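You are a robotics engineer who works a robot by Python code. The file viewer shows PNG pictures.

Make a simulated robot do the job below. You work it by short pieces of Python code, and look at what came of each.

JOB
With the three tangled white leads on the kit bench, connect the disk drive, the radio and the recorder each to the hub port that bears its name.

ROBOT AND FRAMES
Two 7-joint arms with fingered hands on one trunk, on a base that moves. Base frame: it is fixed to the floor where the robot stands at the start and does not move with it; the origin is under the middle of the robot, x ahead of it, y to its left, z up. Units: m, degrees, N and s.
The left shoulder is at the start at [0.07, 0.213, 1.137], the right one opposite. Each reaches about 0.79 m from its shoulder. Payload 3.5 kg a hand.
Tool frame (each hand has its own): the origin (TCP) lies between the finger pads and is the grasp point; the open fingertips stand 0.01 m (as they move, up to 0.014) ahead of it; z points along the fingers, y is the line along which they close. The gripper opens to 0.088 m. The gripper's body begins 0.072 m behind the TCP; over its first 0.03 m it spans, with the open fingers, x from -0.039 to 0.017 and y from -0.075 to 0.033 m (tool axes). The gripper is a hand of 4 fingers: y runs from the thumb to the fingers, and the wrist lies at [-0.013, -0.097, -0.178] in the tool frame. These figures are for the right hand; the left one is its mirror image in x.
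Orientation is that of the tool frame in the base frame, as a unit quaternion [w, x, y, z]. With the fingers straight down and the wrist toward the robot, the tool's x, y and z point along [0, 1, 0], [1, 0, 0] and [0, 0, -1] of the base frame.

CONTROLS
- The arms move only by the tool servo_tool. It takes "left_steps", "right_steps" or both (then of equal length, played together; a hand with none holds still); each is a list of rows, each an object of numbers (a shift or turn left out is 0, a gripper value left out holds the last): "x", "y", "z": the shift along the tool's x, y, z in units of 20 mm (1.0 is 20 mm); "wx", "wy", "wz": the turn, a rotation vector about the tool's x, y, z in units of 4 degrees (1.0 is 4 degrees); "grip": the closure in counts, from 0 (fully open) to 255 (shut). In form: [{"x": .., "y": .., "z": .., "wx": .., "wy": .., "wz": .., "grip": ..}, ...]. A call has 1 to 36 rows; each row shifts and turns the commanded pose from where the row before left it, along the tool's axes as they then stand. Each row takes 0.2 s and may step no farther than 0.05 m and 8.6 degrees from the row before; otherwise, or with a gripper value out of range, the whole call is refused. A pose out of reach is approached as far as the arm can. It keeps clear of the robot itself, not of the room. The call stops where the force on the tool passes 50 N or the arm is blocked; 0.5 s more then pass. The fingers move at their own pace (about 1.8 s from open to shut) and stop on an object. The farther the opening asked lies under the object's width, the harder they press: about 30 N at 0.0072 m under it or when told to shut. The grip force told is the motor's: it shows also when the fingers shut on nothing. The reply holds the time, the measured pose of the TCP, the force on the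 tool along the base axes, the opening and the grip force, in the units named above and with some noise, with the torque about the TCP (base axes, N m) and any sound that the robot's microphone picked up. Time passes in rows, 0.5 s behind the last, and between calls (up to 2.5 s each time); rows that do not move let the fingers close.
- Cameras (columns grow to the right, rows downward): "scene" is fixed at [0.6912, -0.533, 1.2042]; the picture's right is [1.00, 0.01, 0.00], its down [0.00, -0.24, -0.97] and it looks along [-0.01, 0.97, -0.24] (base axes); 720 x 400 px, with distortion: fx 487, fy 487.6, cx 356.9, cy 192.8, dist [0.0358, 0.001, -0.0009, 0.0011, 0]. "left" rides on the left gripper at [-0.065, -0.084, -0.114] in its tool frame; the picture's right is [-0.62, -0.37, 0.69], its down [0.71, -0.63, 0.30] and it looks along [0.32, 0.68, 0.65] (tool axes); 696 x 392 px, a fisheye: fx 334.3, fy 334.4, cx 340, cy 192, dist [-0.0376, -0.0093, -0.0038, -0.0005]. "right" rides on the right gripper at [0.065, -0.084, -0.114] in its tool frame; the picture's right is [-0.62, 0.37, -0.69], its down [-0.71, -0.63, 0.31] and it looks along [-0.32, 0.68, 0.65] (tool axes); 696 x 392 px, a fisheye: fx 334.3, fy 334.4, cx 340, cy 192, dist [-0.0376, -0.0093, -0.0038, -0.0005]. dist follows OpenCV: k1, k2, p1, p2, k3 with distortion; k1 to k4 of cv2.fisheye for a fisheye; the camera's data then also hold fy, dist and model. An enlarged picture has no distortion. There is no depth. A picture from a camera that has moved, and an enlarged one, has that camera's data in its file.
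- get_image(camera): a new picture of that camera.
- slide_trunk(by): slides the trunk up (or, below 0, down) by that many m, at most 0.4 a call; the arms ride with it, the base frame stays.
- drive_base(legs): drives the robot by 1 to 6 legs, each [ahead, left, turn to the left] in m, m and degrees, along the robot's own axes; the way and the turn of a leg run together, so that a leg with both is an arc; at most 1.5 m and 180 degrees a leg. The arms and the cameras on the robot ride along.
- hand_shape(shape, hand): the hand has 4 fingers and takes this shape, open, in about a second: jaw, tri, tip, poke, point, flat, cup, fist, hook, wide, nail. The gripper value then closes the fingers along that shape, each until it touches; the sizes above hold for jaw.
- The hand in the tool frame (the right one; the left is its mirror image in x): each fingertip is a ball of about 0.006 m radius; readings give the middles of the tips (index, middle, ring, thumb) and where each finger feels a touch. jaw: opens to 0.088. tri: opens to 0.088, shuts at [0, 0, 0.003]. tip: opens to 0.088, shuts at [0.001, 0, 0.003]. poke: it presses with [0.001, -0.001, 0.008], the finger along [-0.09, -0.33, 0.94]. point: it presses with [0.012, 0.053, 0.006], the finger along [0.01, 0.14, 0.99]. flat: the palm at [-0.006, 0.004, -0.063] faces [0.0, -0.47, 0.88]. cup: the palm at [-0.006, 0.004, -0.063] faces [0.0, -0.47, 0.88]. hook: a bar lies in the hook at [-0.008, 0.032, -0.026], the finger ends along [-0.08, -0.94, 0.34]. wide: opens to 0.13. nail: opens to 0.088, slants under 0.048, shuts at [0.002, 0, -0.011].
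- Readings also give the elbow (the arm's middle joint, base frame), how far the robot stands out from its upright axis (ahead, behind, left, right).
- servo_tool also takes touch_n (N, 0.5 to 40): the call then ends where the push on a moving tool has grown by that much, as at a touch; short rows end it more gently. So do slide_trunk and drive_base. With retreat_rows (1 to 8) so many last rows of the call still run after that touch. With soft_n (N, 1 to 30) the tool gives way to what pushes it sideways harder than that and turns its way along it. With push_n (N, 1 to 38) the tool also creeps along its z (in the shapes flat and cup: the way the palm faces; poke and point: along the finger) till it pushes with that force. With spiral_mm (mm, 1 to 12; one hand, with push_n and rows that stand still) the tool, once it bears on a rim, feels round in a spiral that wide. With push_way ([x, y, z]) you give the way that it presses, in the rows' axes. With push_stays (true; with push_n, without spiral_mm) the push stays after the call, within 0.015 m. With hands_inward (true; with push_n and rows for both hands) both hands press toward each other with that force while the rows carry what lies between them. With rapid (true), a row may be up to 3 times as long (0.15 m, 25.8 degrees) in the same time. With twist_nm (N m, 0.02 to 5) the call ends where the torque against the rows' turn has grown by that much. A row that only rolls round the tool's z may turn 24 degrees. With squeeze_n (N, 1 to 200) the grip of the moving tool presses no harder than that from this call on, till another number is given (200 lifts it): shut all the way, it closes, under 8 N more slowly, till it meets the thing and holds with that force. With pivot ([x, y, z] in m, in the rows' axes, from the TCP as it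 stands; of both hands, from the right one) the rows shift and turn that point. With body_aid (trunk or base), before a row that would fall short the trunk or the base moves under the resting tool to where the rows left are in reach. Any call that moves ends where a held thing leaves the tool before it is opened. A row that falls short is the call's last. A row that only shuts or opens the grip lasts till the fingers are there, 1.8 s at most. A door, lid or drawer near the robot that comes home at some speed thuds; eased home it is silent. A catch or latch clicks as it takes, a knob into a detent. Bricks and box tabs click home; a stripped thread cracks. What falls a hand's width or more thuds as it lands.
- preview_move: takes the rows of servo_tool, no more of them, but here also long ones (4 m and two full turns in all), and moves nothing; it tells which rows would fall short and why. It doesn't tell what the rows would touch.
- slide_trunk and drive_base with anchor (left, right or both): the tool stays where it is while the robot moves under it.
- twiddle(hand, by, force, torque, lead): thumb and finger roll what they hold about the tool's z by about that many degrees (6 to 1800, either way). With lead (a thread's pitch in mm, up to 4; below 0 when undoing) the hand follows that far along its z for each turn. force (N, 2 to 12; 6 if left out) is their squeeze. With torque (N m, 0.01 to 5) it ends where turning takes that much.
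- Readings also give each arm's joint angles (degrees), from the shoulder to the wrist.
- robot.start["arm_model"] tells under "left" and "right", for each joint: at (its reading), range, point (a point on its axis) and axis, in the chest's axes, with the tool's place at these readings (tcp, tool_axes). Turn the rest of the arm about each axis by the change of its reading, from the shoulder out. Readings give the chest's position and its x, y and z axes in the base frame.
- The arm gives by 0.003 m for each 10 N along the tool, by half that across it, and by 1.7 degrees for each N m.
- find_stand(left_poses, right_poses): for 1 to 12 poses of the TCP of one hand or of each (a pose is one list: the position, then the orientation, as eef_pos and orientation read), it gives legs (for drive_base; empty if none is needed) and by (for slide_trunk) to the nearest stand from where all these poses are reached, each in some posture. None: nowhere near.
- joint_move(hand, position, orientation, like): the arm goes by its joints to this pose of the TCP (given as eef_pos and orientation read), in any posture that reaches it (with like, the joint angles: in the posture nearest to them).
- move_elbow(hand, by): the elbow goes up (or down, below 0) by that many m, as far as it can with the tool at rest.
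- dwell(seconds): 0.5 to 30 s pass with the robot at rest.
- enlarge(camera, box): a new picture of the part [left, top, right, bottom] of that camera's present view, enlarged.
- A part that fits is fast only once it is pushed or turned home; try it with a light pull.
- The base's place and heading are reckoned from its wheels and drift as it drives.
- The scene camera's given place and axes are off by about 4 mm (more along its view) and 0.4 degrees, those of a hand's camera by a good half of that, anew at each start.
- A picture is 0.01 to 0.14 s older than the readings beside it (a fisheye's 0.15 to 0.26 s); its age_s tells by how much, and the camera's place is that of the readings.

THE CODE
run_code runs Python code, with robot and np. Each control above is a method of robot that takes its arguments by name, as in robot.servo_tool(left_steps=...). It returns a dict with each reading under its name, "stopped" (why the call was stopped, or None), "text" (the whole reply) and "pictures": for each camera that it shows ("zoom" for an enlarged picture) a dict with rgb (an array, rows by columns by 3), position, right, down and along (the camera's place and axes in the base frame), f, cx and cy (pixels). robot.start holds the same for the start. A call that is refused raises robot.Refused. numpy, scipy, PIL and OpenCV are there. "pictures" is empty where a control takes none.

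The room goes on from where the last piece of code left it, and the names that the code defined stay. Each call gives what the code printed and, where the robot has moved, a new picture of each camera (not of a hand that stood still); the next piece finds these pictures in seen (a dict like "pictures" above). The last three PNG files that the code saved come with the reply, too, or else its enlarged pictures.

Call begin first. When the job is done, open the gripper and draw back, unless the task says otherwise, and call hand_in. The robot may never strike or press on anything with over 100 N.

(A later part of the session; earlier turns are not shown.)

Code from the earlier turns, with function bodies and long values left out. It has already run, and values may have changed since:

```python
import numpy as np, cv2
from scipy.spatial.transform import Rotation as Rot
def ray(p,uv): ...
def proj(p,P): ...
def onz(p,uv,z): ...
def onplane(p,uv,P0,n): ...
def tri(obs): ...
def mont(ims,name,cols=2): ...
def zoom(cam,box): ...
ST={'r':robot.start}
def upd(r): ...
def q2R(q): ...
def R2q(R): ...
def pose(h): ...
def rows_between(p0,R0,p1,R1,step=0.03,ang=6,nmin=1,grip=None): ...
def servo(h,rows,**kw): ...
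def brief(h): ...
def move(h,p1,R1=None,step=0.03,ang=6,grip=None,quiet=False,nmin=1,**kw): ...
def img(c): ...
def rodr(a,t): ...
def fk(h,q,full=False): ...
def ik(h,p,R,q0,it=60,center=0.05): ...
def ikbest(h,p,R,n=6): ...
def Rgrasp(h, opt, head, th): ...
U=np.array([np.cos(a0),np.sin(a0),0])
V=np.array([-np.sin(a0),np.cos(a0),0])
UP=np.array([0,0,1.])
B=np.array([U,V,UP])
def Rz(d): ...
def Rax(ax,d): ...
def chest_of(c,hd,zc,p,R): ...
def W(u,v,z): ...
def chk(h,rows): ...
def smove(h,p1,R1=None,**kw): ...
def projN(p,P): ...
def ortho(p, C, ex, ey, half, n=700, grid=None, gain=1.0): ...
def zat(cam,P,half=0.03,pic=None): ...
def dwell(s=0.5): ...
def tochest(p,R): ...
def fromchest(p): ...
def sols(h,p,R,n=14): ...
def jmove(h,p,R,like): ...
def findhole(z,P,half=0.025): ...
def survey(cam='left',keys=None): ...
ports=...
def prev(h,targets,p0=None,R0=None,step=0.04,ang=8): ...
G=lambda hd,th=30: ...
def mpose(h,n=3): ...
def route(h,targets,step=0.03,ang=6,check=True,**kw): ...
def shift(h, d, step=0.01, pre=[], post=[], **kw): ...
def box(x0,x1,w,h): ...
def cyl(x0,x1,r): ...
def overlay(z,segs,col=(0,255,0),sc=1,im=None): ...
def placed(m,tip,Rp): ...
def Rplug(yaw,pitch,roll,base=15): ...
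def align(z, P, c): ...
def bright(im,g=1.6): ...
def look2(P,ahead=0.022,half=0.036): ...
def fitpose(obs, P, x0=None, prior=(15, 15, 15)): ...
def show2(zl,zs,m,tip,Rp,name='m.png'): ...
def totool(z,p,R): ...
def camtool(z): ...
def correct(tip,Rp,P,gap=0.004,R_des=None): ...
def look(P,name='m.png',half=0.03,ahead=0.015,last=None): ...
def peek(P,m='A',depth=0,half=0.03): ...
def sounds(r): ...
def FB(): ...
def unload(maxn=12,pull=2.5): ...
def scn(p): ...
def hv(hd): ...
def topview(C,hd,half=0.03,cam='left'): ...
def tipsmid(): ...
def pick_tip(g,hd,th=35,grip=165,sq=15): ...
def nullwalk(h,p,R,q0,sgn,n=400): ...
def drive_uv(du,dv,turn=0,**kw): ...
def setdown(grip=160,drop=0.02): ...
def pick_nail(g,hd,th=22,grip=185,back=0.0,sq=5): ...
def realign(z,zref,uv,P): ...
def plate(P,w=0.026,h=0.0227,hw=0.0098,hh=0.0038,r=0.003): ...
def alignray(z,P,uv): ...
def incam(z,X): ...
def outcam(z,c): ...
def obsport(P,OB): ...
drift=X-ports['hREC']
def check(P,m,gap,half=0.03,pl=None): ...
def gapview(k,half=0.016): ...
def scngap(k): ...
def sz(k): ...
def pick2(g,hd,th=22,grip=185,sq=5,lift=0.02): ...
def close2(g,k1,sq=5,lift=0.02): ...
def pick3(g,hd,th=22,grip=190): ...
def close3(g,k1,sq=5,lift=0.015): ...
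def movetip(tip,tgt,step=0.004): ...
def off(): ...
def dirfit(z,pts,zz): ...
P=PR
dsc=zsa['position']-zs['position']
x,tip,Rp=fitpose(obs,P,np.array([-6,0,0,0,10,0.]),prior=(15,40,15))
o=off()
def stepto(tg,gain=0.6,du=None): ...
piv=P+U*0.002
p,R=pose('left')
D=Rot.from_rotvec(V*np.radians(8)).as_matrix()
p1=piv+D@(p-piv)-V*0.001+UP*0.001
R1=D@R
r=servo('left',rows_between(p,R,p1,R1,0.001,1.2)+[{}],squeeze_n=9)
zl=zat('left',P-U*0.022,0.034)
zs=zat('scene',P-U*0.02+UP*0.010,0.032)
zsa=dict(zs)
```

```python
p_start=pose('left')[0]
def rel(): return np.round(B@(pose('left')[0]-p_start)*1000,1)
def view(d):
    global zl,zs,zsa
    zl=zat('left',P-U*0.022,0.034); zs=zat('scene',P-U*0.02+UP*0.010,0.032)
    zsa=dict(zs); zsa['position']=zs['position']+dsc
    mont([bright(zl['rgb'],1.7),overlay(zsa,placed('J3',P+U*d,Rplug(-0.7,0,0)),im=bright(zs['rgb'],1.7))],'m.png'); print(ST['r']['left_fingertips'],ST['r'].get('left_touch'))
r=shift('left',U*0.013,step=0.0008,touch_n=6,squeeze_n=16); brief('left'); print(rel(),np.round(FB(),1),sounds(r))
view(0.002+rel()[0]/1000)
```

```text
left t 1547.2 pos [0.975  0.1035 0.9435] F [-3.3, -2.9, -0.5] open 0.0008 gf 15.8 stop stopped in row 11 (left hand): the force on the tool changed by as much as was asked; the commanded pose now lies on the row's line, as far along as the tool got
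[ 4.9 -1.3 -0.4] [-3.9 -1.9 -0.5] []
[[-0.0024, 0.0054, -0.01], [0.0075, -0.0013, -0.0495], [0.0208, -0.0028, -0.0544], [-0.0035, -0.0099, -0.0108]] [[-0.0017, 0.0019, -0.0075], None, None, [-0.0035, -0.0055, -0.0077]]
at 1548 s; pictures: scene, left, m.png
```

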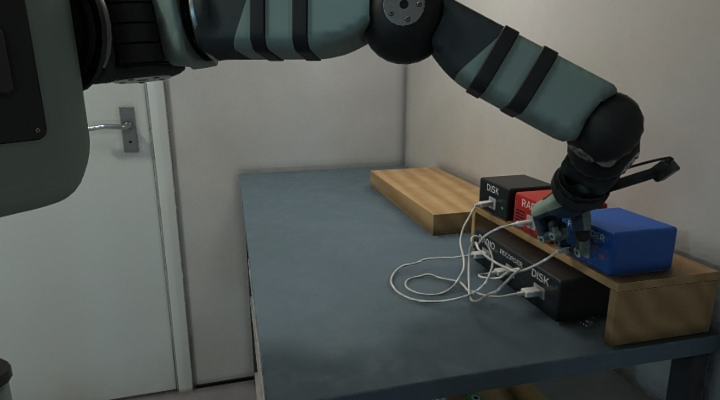

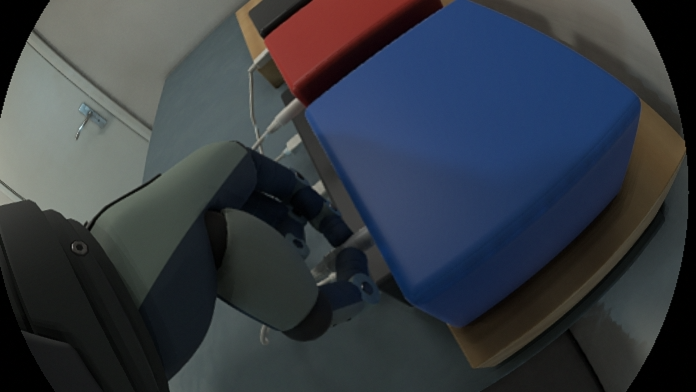

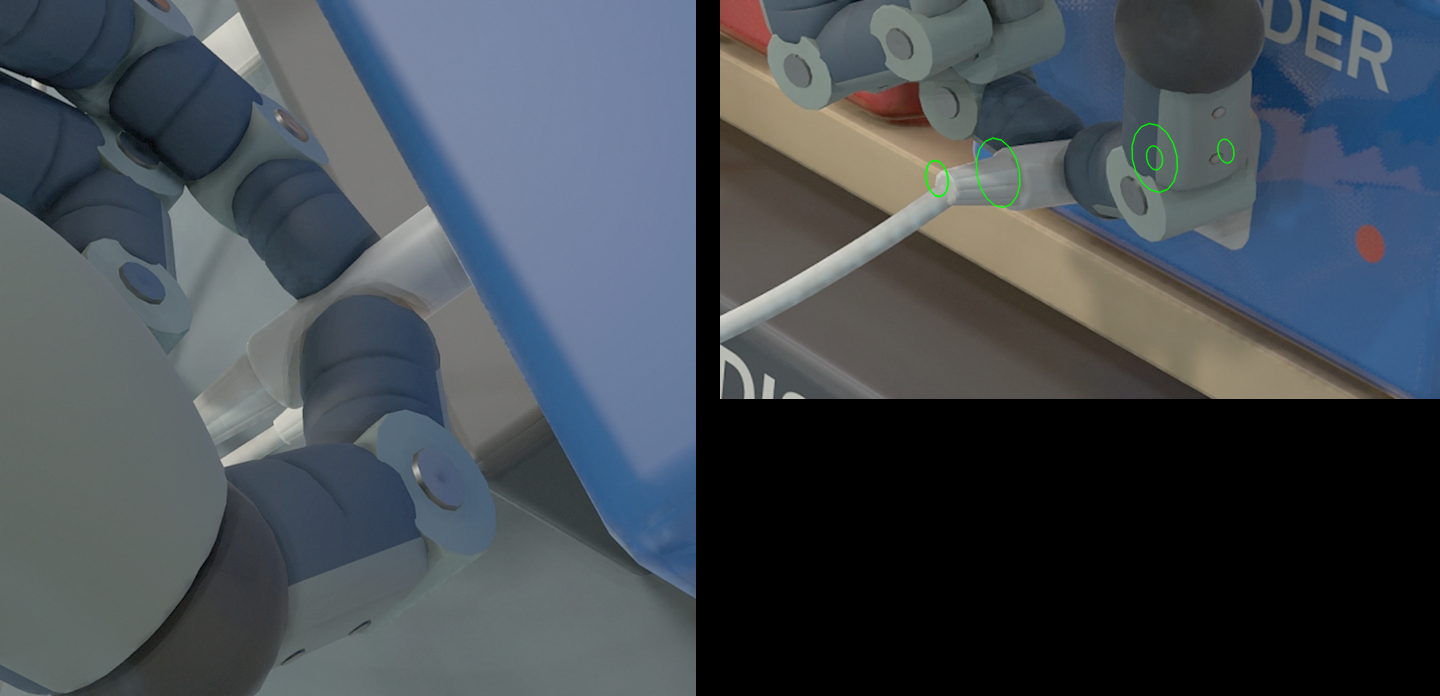

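```python
shift('left',V*0.0008+UP*0.0005+U*0.0005,step=0.001,squeeze_n=22)
r=shift('left',U*0.012+V*0.0005,step=0.0008,touch_n=9); brief('left'); print(rel(),np.round(FB(),1),sounds(r))
view(min(0.0135,0.002+rel()[0]/1000))
```

```text
left t 1553.6 pos [0.9781 0.1058 0.943 ] F [-5.4, -3.2, 0.1] open 0.0004 gf 22.2 stop stopped in row 12 (left hand): the force on the tool changed by as much as was asked; the commanded pose now lies on the row's line, as far along as the tool got
[ 8.5  0.1 -0.9] [-6.  -1.7  0.1] []
[[-0.0024, 0.0054, -0.01], [0.0075, -0.0013, -0.0495], [0.0208, -0.0028, -0.0544], [-0.0009, -0.0106, -0.0116]] [[-0.0025, 0.0018, -0.0078], None, None, [-0.0031, -0.0064, -0.0081]]
at 1554 s; pictures: scene, left, m.png
```

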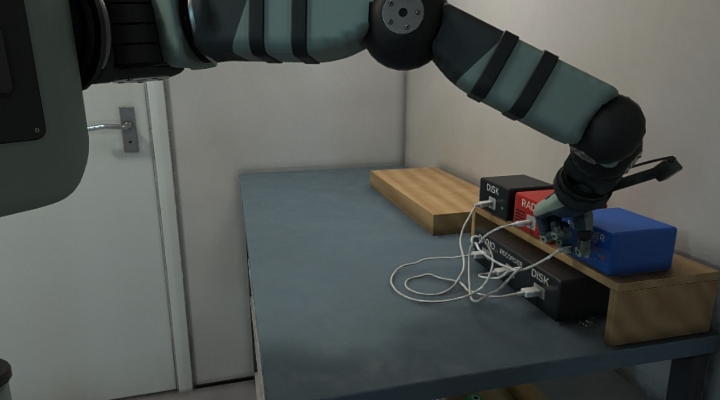

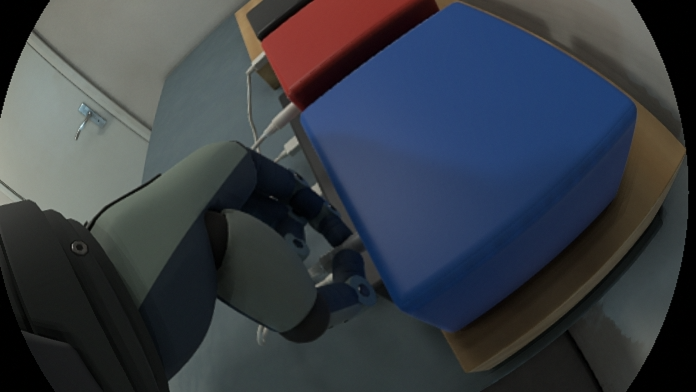

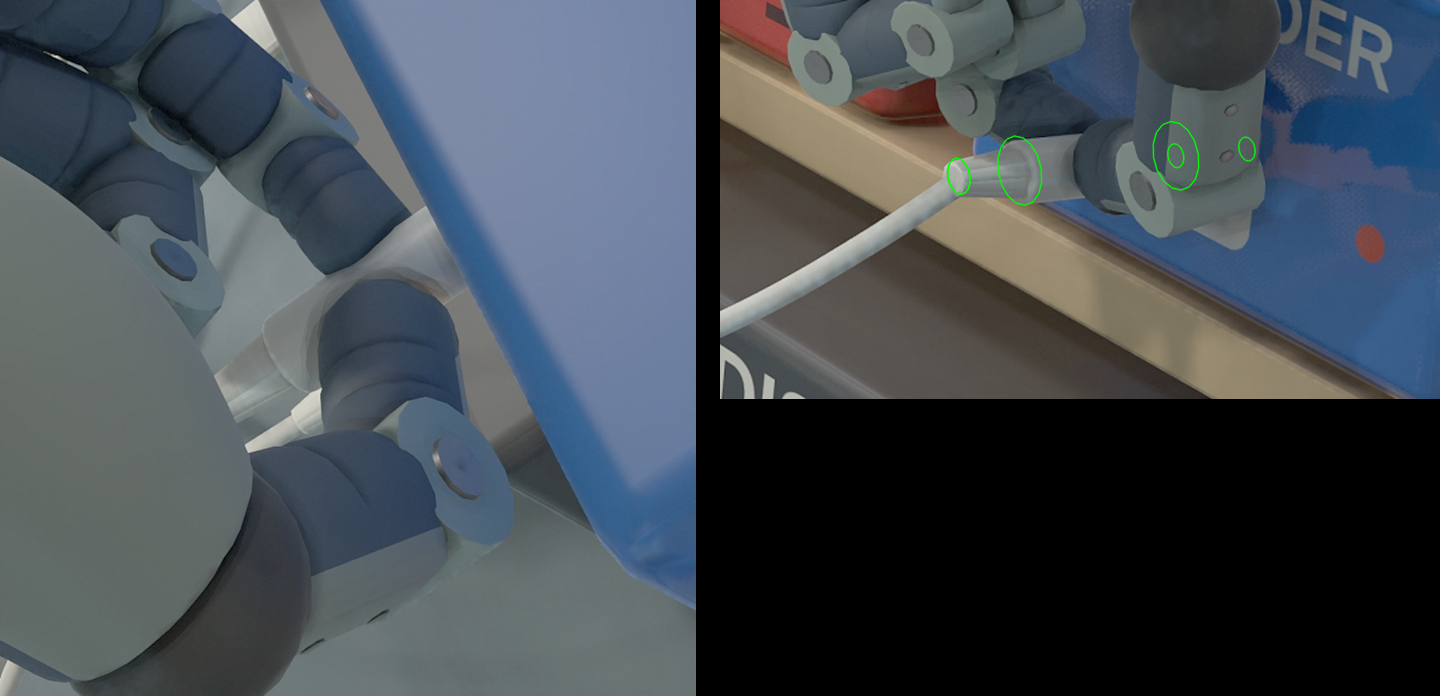

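```python
r=shift('left',U*0.009,step=0.0006,touch_n=9); brief('left'); print(rel(),np.round(FB(),1),sounds(r))
view(0.0135)
```

```text
left t 1560.4 pos [0.9828 0.1045 0.9437] F [-7.2, -5.2, -0.3] open 0.0008 gf 22.1 stop stopped in row 16 (left hand): the force on the tool changed by as much as was asked; the commanded pose now lies on the row's line, as far along as the tool got
[12.7 -2.4 -0.2] [-8.3 -3.2 -0.3] ['heard: snap']
[[-0.0024, 0.0054, -0.01], [0.0075, -0.0013, -0.0495], [0.0208, -0.0028, -0.0544], [-0.0019, -0.011, -0.0126]] [[-0.0021, 0.0025, -0.0077], None, None, [-0.0031, -0.0068, -0.007]]
at 1561 s; pictures: scene, left, m.png
```

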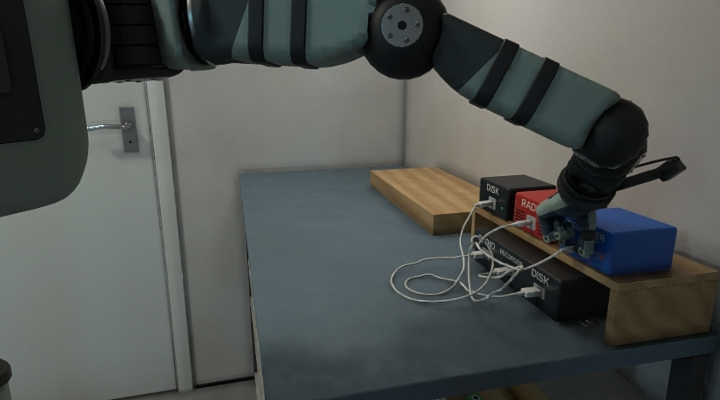

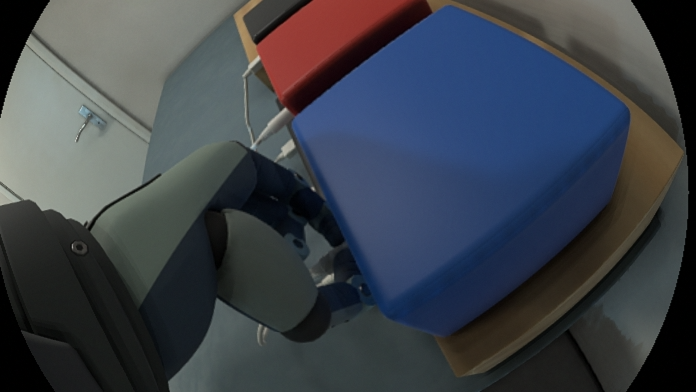

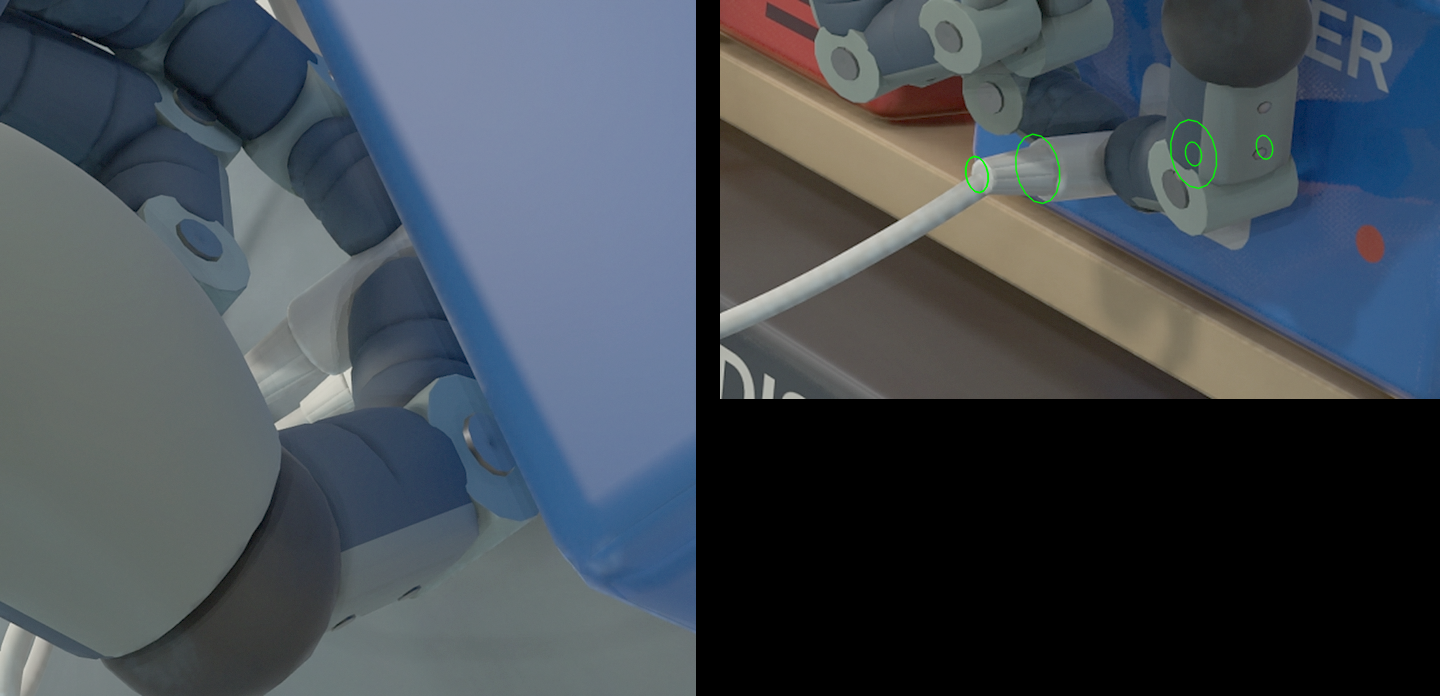

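```python
servo('left',[{}],squeeze_n=12)
for i in range(10):
    f=FB()[0]
    if f>1.8: break
    r=shift('left',-U*(0.0015 if f<-3 else 0.001),step=0.001,post=[{},{}]); print(rel(),np.round(FB(),1),sounds(r))
zs1=zat('scene',P-U*0.02+UP*0.010,0.032)
r=servo('left',[{'grip':185}]); print(sounds(r))
r=shift('left',UP*0.012-U*0.012,step=0.004,touch_n=3); r=shift('left',UP*0.03-U*0.015,step=0.006,touch_n=3); brief('left')
r=shift('left',UP*0.01-U*0.05-V*0.02,step=0.01); dwell()
mont([bright(zs1['rgb'],1.6),bright(zat('scene',P-U*0.02+UP*0.010,0.032)['rgb'],1.6),bright(zat('left',P-U*0.015,0.034)['rgb'],1.6)],'m.png')
```

```text
[12.  -0.8  0.7] [-5.8 -2.6 -1.1] []
[11.6 -0.8  0.6] [-3.5 -2.9  0.1] []
[11.1 -0.7 -0.3] [-1.2 -3.6  0.3] []
[11.  -0.8 -0.3] [-0.6 -3.8 -0.9] []
[10.4 -0.6 -0.2] [ 1.7 -3.8 -0.7] []
[ 9.  -0.2 -1.3] [ 4.3 -5.1 -0.5] []
[]
left t 1577.1 pos [0.9504 0.0975 0.9873] F [0.2, -0.3, -0.1] open 0.0248 gf 0.1 stop None
at 1581 s; pictures: scene, left, m.png
```

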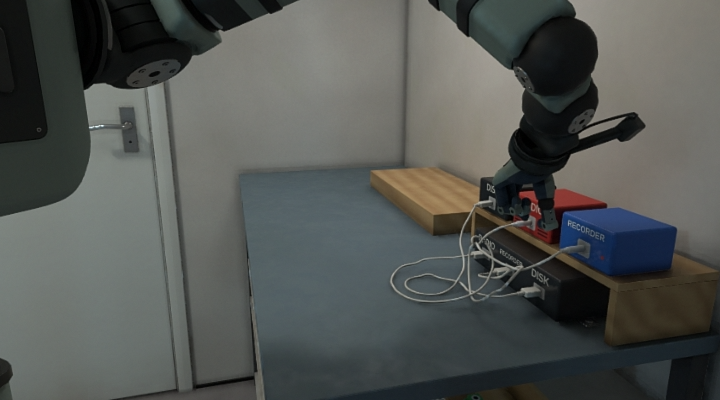

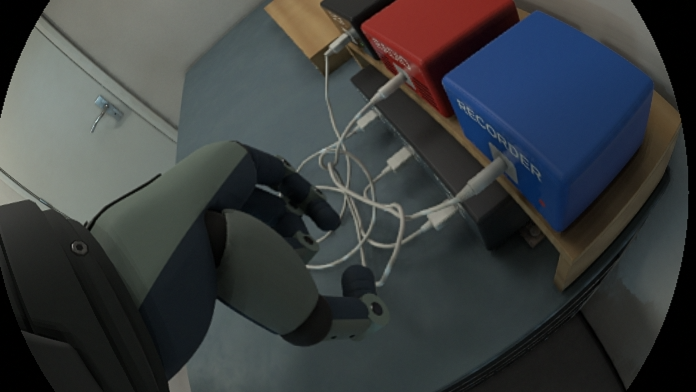

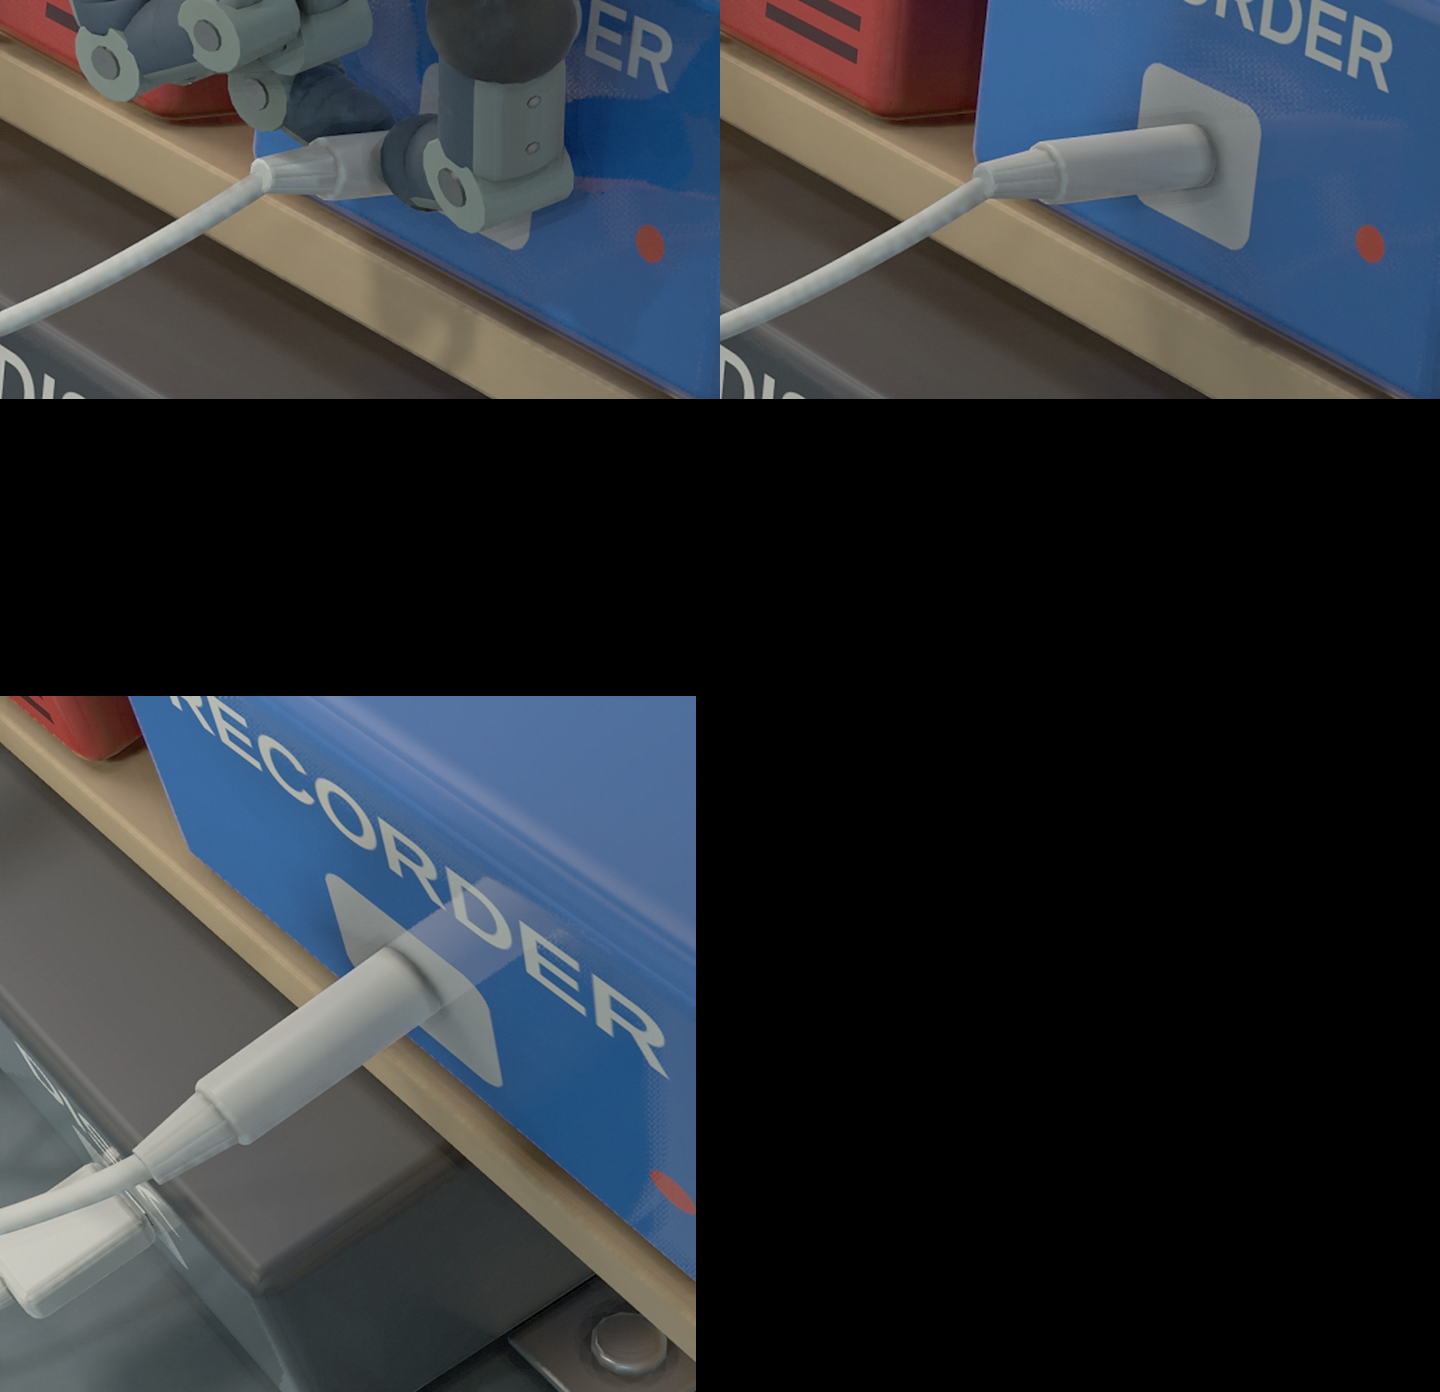

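```python
ims=[]; ims2=[]
route('left',[(W(0.875,-0.13,1.02),G(15,15))],step=0.015)
for k in ['hDISK','hREC']:
    Pk=ports[k]+drift; ims.append(bright(zat('left',Pk-U*0.012,0.028)['rgb'],1.6))
route('left',[(W(0.875,-0.02,1.03),G(15,15))],step=0.015)
for k in ['hRADIO']:
    Pk=ports[k]+drift; ims.append(bright(zat('left',Pk-U*0.012,0.028)['rgb'],1.6))
route('left',[(W(0.915,0.04,1.04),G(15,15))],step=0.015)
for k in ['dDISK','dRADIO']:
    Pk=ports[k]+drift; ims.append(bright(zat('left',Pk-U*0.012,0.028)['rgb'],1.6))
route('left',[(W(0.80,0.08,1.06),G(15,15))],step=0.02)
for k in ['hRADIO','hREC','hDISK','dDISK','dRADIO','dREC']:
    Pk=ports[k]+drift; ims2.append(bright(zat('scene',Pk-U*0.014+UP*0.013,0.022)['rgb'],1.6))
mont([cv2.resize(i,(460,460)) for i in ims],'m.png',3); mont(ims2,'m2.png',2)
```

```text
[2] every row is in reach
left t 1585.6 pos [0.8771 0.1018 1.021 ] F [0.3, -0.4, -0.4] open 0.0248 gf 0.0 stop None
  err [-1.7  0.9  1. ] 0.5 [130.4, 27.9, 8.1, 93.7, 70.5, -19.1, 86.8]
[3] every row is in reach
left t 1590.4 pos [0.8501 0.2083 1.0293] F [0.4, 0.0, -0.1] open 0.0248 gf 0.1 stop None
  err [-0.3  1.2 -0.7] 0.21 [144.2, 40.1, -6.3, 101.8, 67.3, -8.0, 78.5]
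[2] every row is in reach
left t 1593.9 pos [0.8748 0.2733 1.0383] F [-0.5, -0.1, -0.4] open 0.0248 gf 0.0 stop None
  err [ 1.3 -2.2 -1.7] 0.21 [145.0, 43.7, -13.7, 89.8, 62.7, -9.2, 65.7]
[4] every row is in reach
left t 1598.5 pos [0.7526 0.2843 1.0611] F [0.4, -0.6, -0.6] open 0.0248 gf 0.1 stop None
  err [ 0.6 -0.   1.1] 0.21 [166.3, 32.3, -37.6, 122.4, 50.8, -2.2, 76.0]
at 1601 s; pictures: scene, left, m.png, m2.png
```

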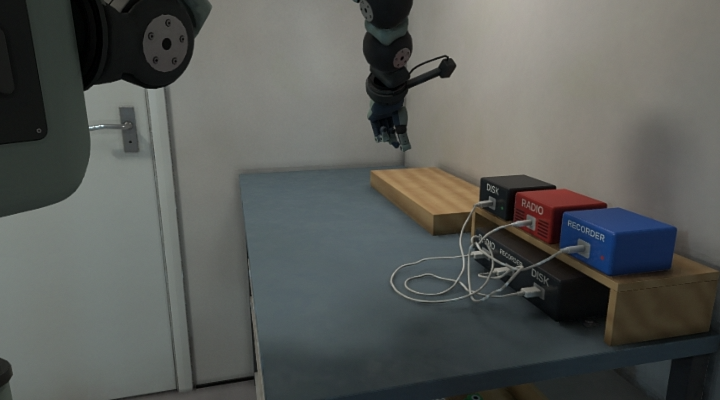

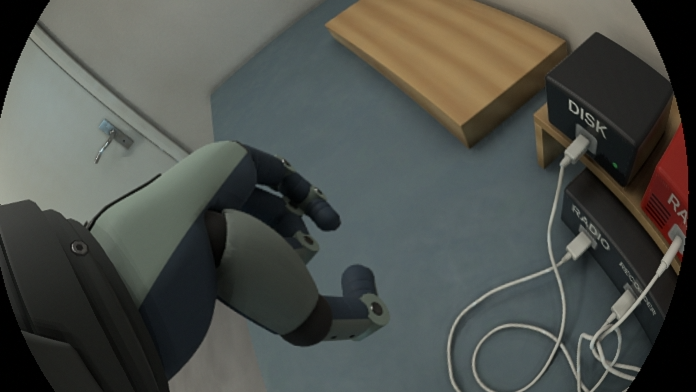

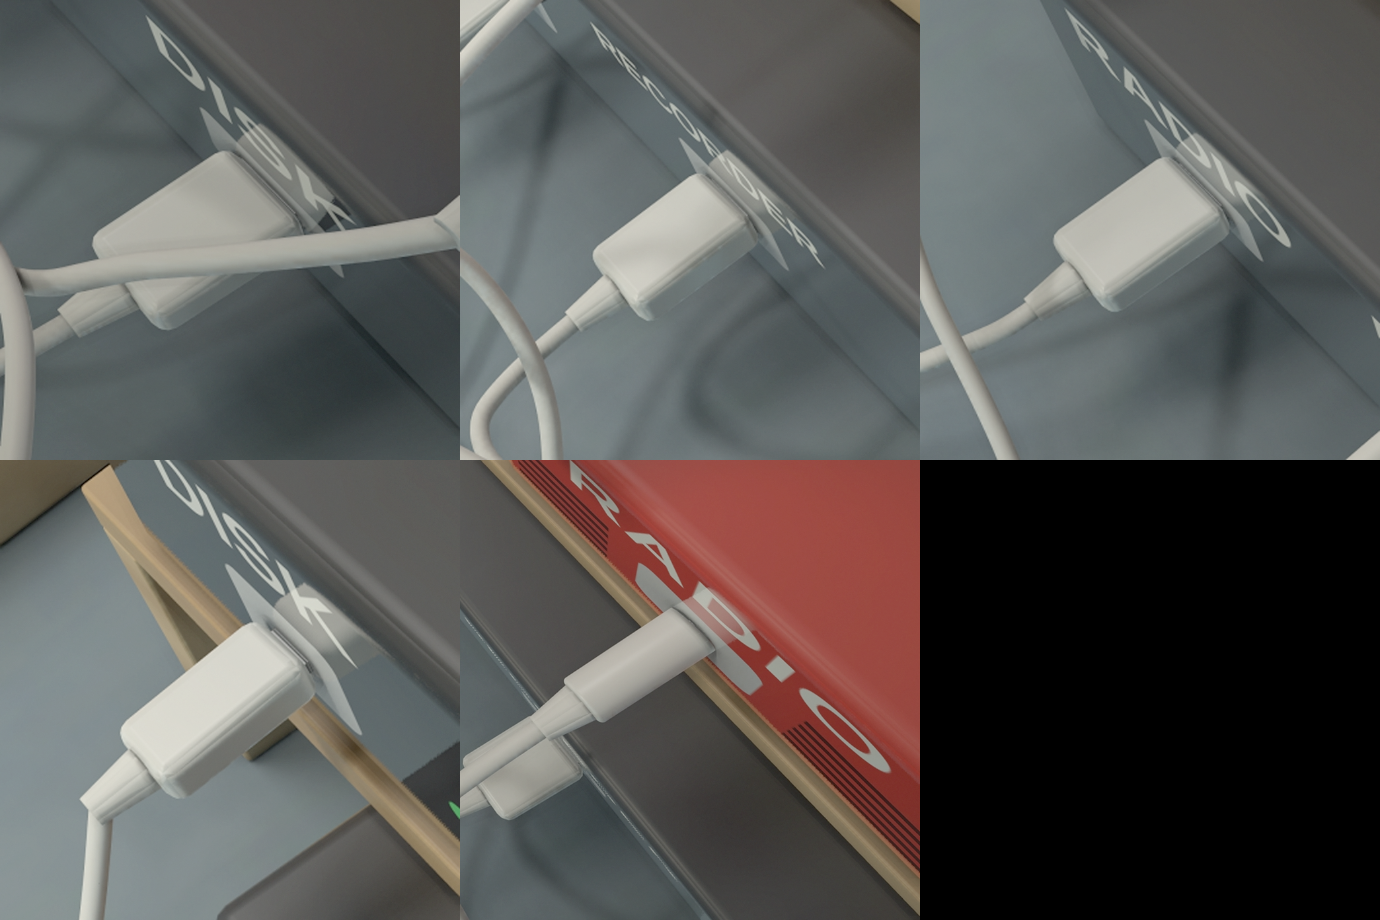

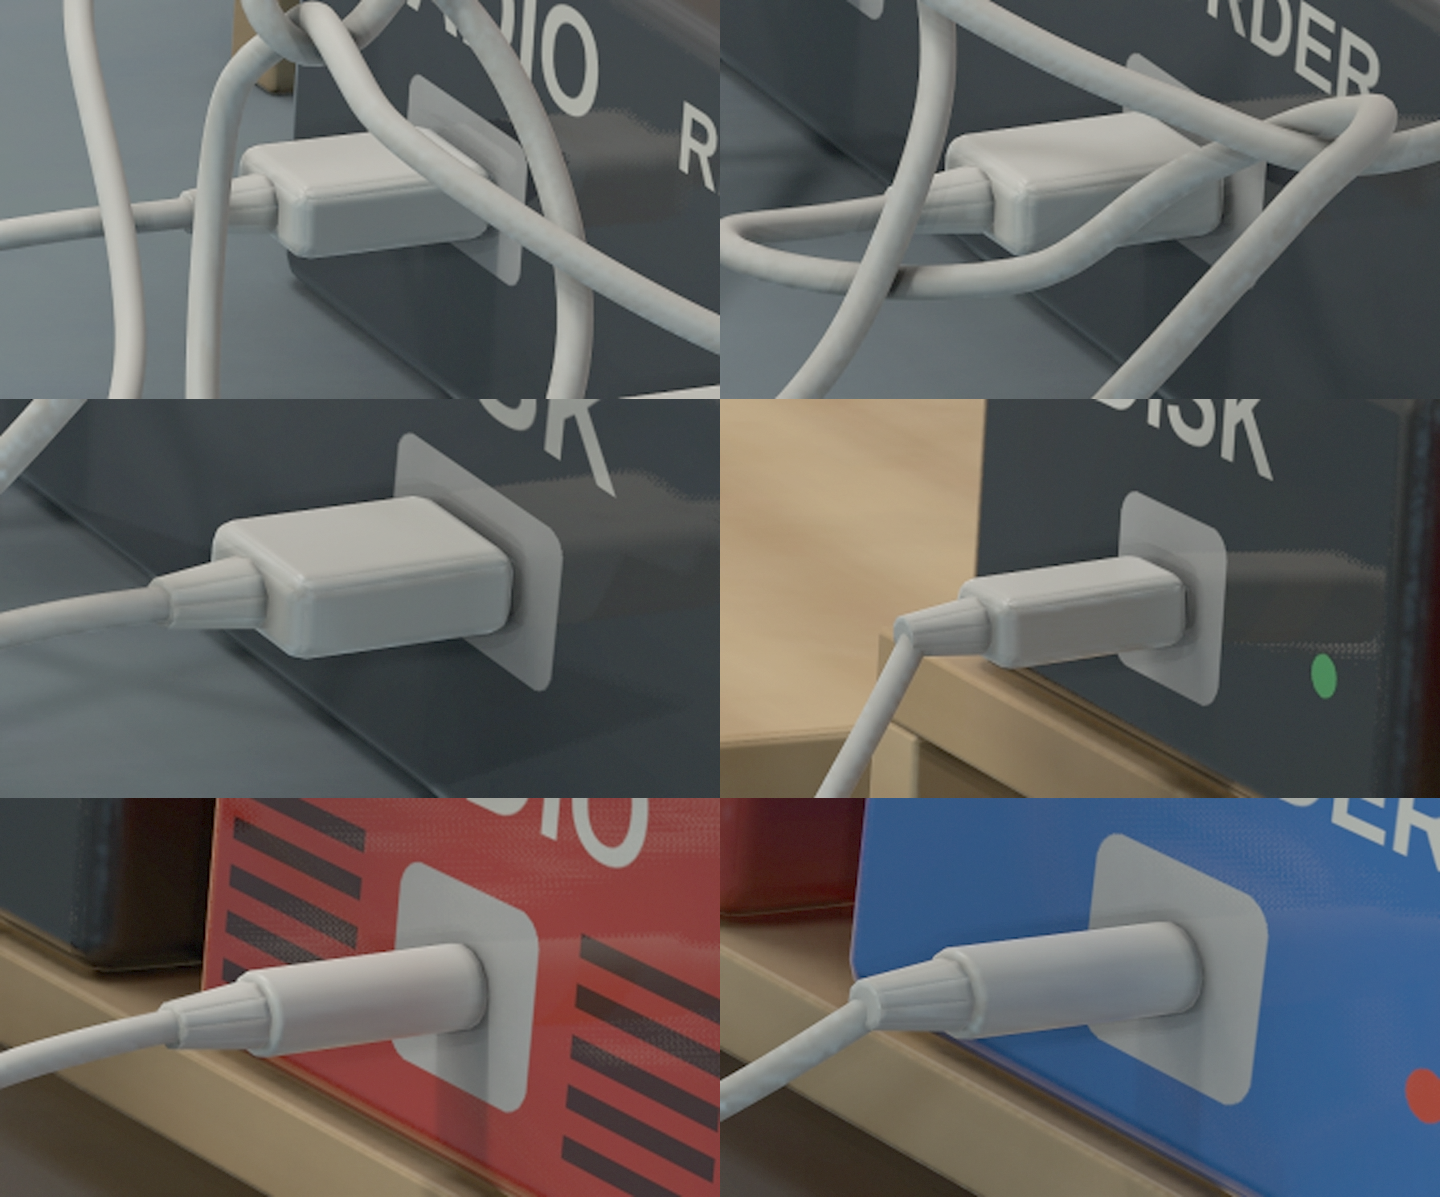

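```python
def edge(k,du=-0.008,z=1.02,dv=0.0,th=15,half=0.014):
    Pk=ports[k]+drift; R=G(15,th); cam=R@np.array([-0.065,-0.084,-0.114])
    t=Pk+U*du-U*(cam@U)+V*dv; t[2]=z
    route('left',[(t,R)],step=0.015); print(B@t)
    zz=zat('left',Pk,0.025); return Pk,zz
Pk,z1=edge('dDISK',du=-0.012,z=1.0,dv=0.03)
o1=bright(ortho(z1,Pk,U,V,0.014,grid=0.002),1.6)
mont([bright(z1['rgb'],1.6),o1],'m.png')
```

```text
[5] every row is in reach
left t 1606.9 pos [0.8797 0.3708 1.0005] F [0.2, -0.3, -0.2] open 0.0248 gf 0.1 stop None
  err [-0.1  2.2  0.5] 0.32 [132.8, 42.3, -35.3, 78.8, 32.6, -17.5, 69.1]
[0.9453 0.1283 1.    ]
at 1607 s; pictures: scene, left, m.png
```

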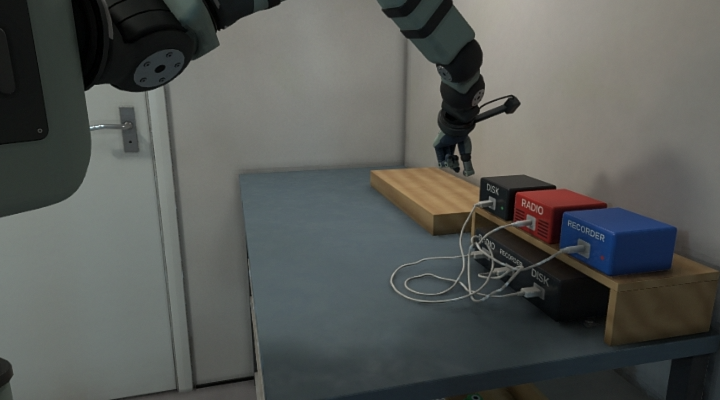

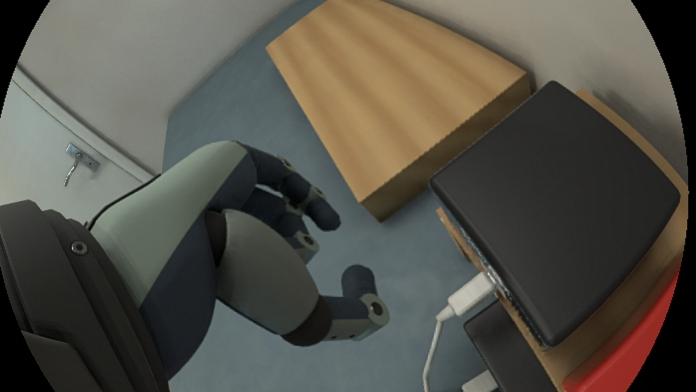

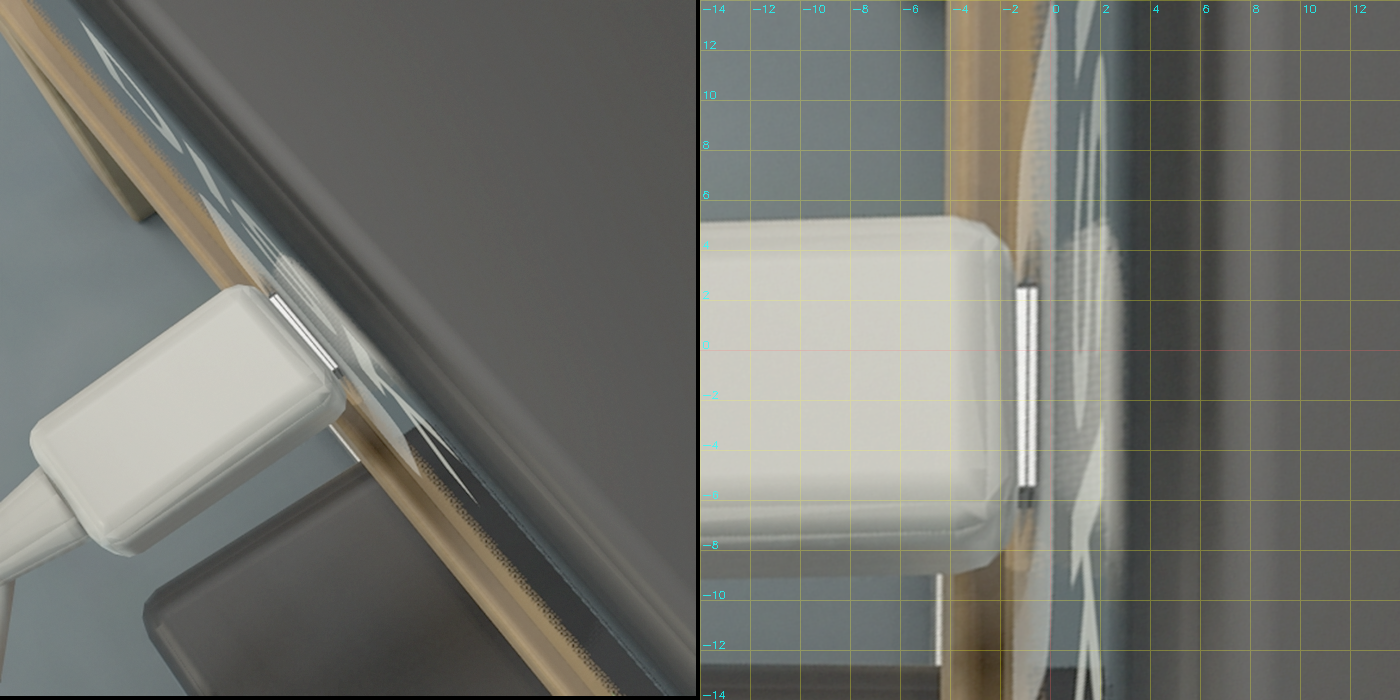

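```python
ims=[o1]
for k,z,dv in [('hRADIO',1.015,0.03),('dRADIO',1.015,0.03),('hREC',1.015,0.05),('hDISK',1.015,0.05),('dREC',1.015,0.03)]:
    Pk,zz=edge(k,du=-0.014,z=z,dv=dv)
    ims.append(bright(ortho(zz,Pk,U,V,0.014,grid=0.002),1.6))
mont([cv2.resize(i,(480,480)) for i in ims],'m.png',3)
```

```text
[2] every row is in reach
left t 1612.2 pos [0.8581 0.3154 1.0134] F [-0.7, 0.2, -0.3] open 0.0248 gf 0.2 stop None
  err [-0.2 -0.3 -1.6] 0.32 [139.5, 35.5, -33.6, 93.3, 37.1, -13.4, 74.8]
[0.9108 0.0828 1.015 ]
[3] every row is in reach
left t 1616.1 pos [0.9089 0.2457 1.0135] F [0.0, 0.7, -1.0] open 0.0248 gf 0.1 stop None
  err [-1.3 -0.9 -1.5] 0.49 [130.3, 29.3, -23.2, 85.0, 41.0, -22.5, 79.0]
[0.943  0.0026 1.015 ]
[1] every row is in reach
left t 1619.3 pos [0.8754 0.2567 1.0184] F [0.6, -0.4, 0.4] open 0.0248 gf 0.0 stop None
  err [ 1.5 -0.7  3.4] 0.49 [136.5, 30.1, -25.9, 94.8, 41.4, -16.1, 80.4]
[0.9108 0.0225 1.015 ]
[2] every row is in reach
left t 1623.0 pos [0.8953 0.1812 1.015 ] F [0.1, 0.3, -0.6] open 0.0248 gf 0.0 stop None
  err [0.5 0.7 0. ] 0.32 [131.2, 22.8, -16.7, 92.6, 45.6, -22.8, 86.5]
[ 0.9111 -0.0572  1.015 ]
[2] every row is in reach
left t 1626.4 pos [0.9442 0.1243 1.0154] F [-0.3, -0.1, 0.4] open 0.0248 gf 0.0 stop None
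  err [ 1.7 -0.7  0.4] 0.18 [121.7, 16.9, -12.4, 76.9, 47.7, -34.7, 86.0]
[ 0.9428 -0.1232  1.015 ]
at 1627 s; pictures: scene, left, m.png
```

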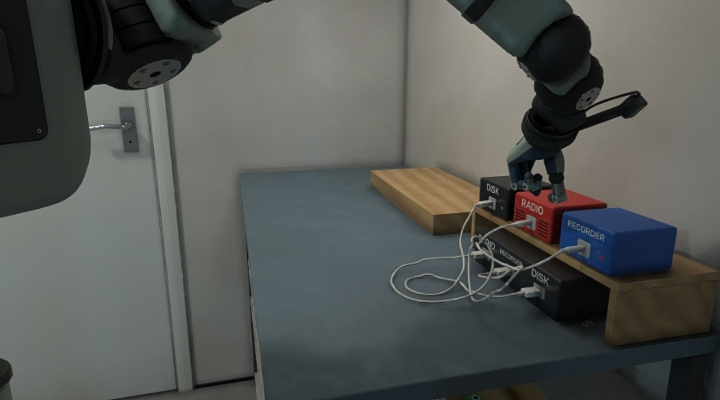

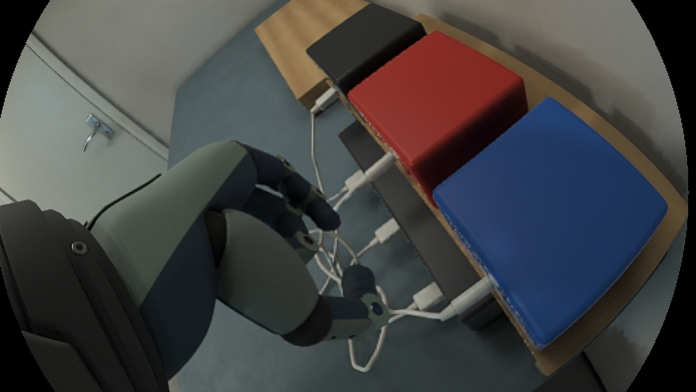

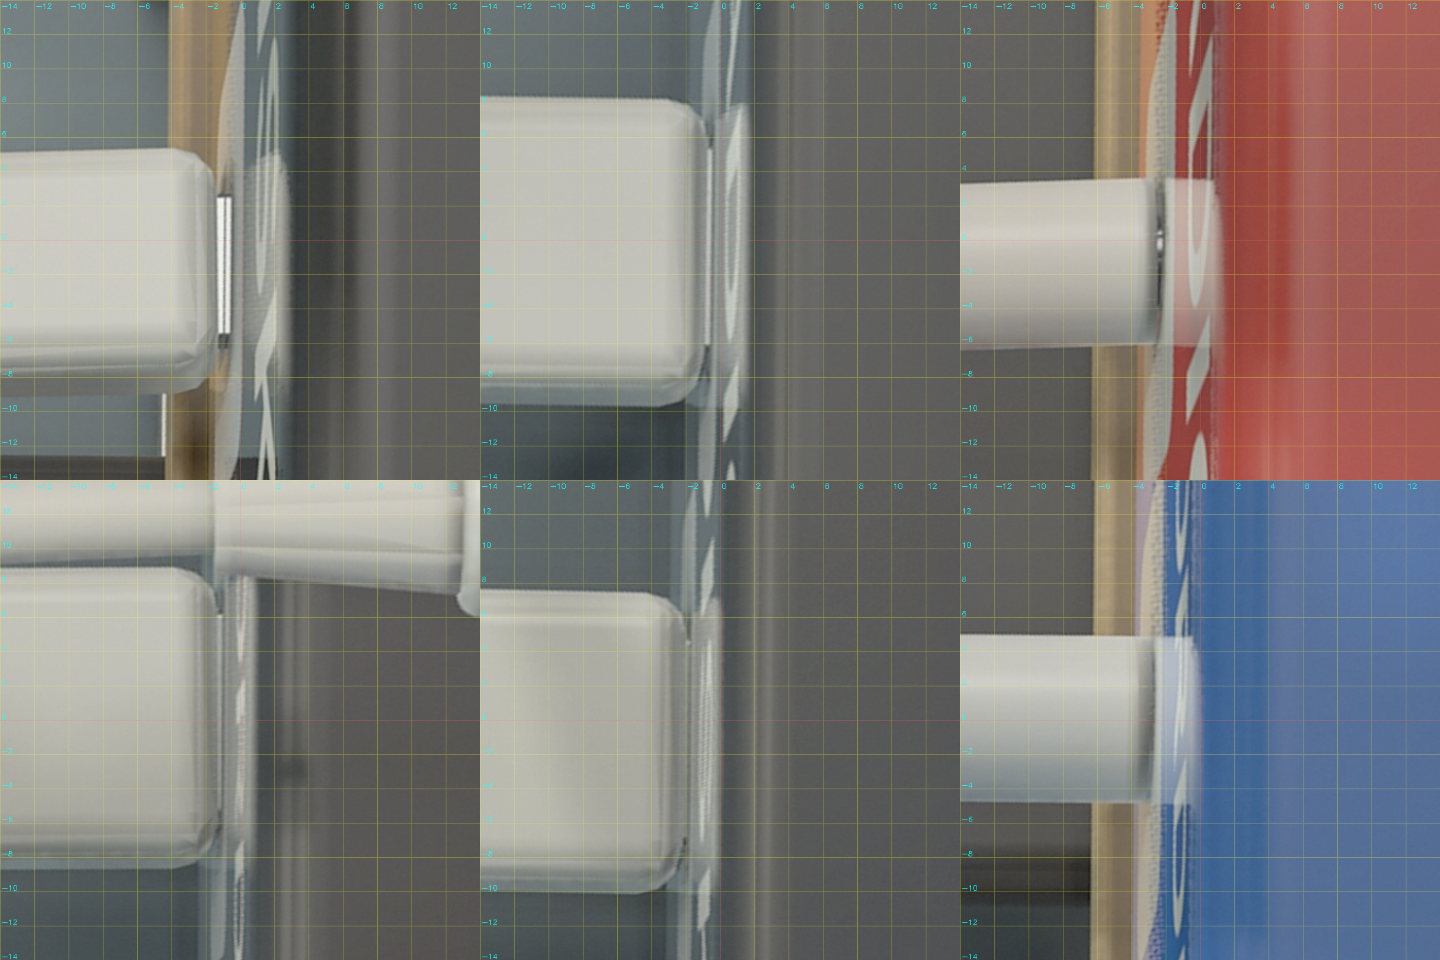

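```python
PD=ports['dDISK']+drift+V*(-0.0015)+U*(-0.0005)
print(np.round(B@(onz(z1,np.array([82,500.]),PD[2]+0.003)-PD)*1000,1))
R=G(16,22); pin=PD-U*0.031; t=pin-R@np.array([-0.003,-0.002,-0.0105])
servo('left',[{'grip':175}])
route('left',[(W(0.92,-0.05,1.03),G(15,20)),(t+UP*0.07-U*0.012,R),(t+UP*0.03-U*0.006,R)],step=0.015)
route('left',[(t-U*0.003,R)],step=0.004,touch_n=2.5)
shift('left',U*0.002,step=0.001,post=[{}]); print(np.round(B@(pose('left')[0]-t)*1000,1))
def viewD():
    mont([bright(zat('left',PD-U*0.022,0.034)['rgb'],1.6),bright(zat('scene',PD-U*0.022+UP*0.014,0.03)['rgb'],1.6)],'m.png'); print(ST['r']['left_fingertips'],ST['r'].get('left_touch'))
viewD()
```

```text
[-25.5  -2.4   3. ]
[2, 6, 8] every row is in reach
left t 1635.3 pos [0.8928 0.3418 0.9678] F [-1.0, -0.9, 0.3] open 0.028 gf 0.1 stop None
  err [-3.3 -0.6 -1.3] 0.37 [127.8, 42.7, -27.5, 82.4, 35.1, -6.9, 79.0]
[1] every row is in reach
left t 1638.8 pos [0.9011 0.3449 0.9388] F [0.1, -0.4, -0.1] open 0.028 gf 0.0 stop None
  err [ 2.1  1.7 -0.3] 0.36 [120.5, 44.1, -23.7, 77.2, 34.2, -7.7, 79.7]
[ 0.2  1.5 -0. ]
[[-0.0022, 0.0203, -0.011], [0.0071, -0.0022, -0.0401], [0.0209, -0.0046, -0.0469], [-0.0018, -0.0209, -0.0112]] None
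at 1641 s; pictures: scene, left, m.png
```

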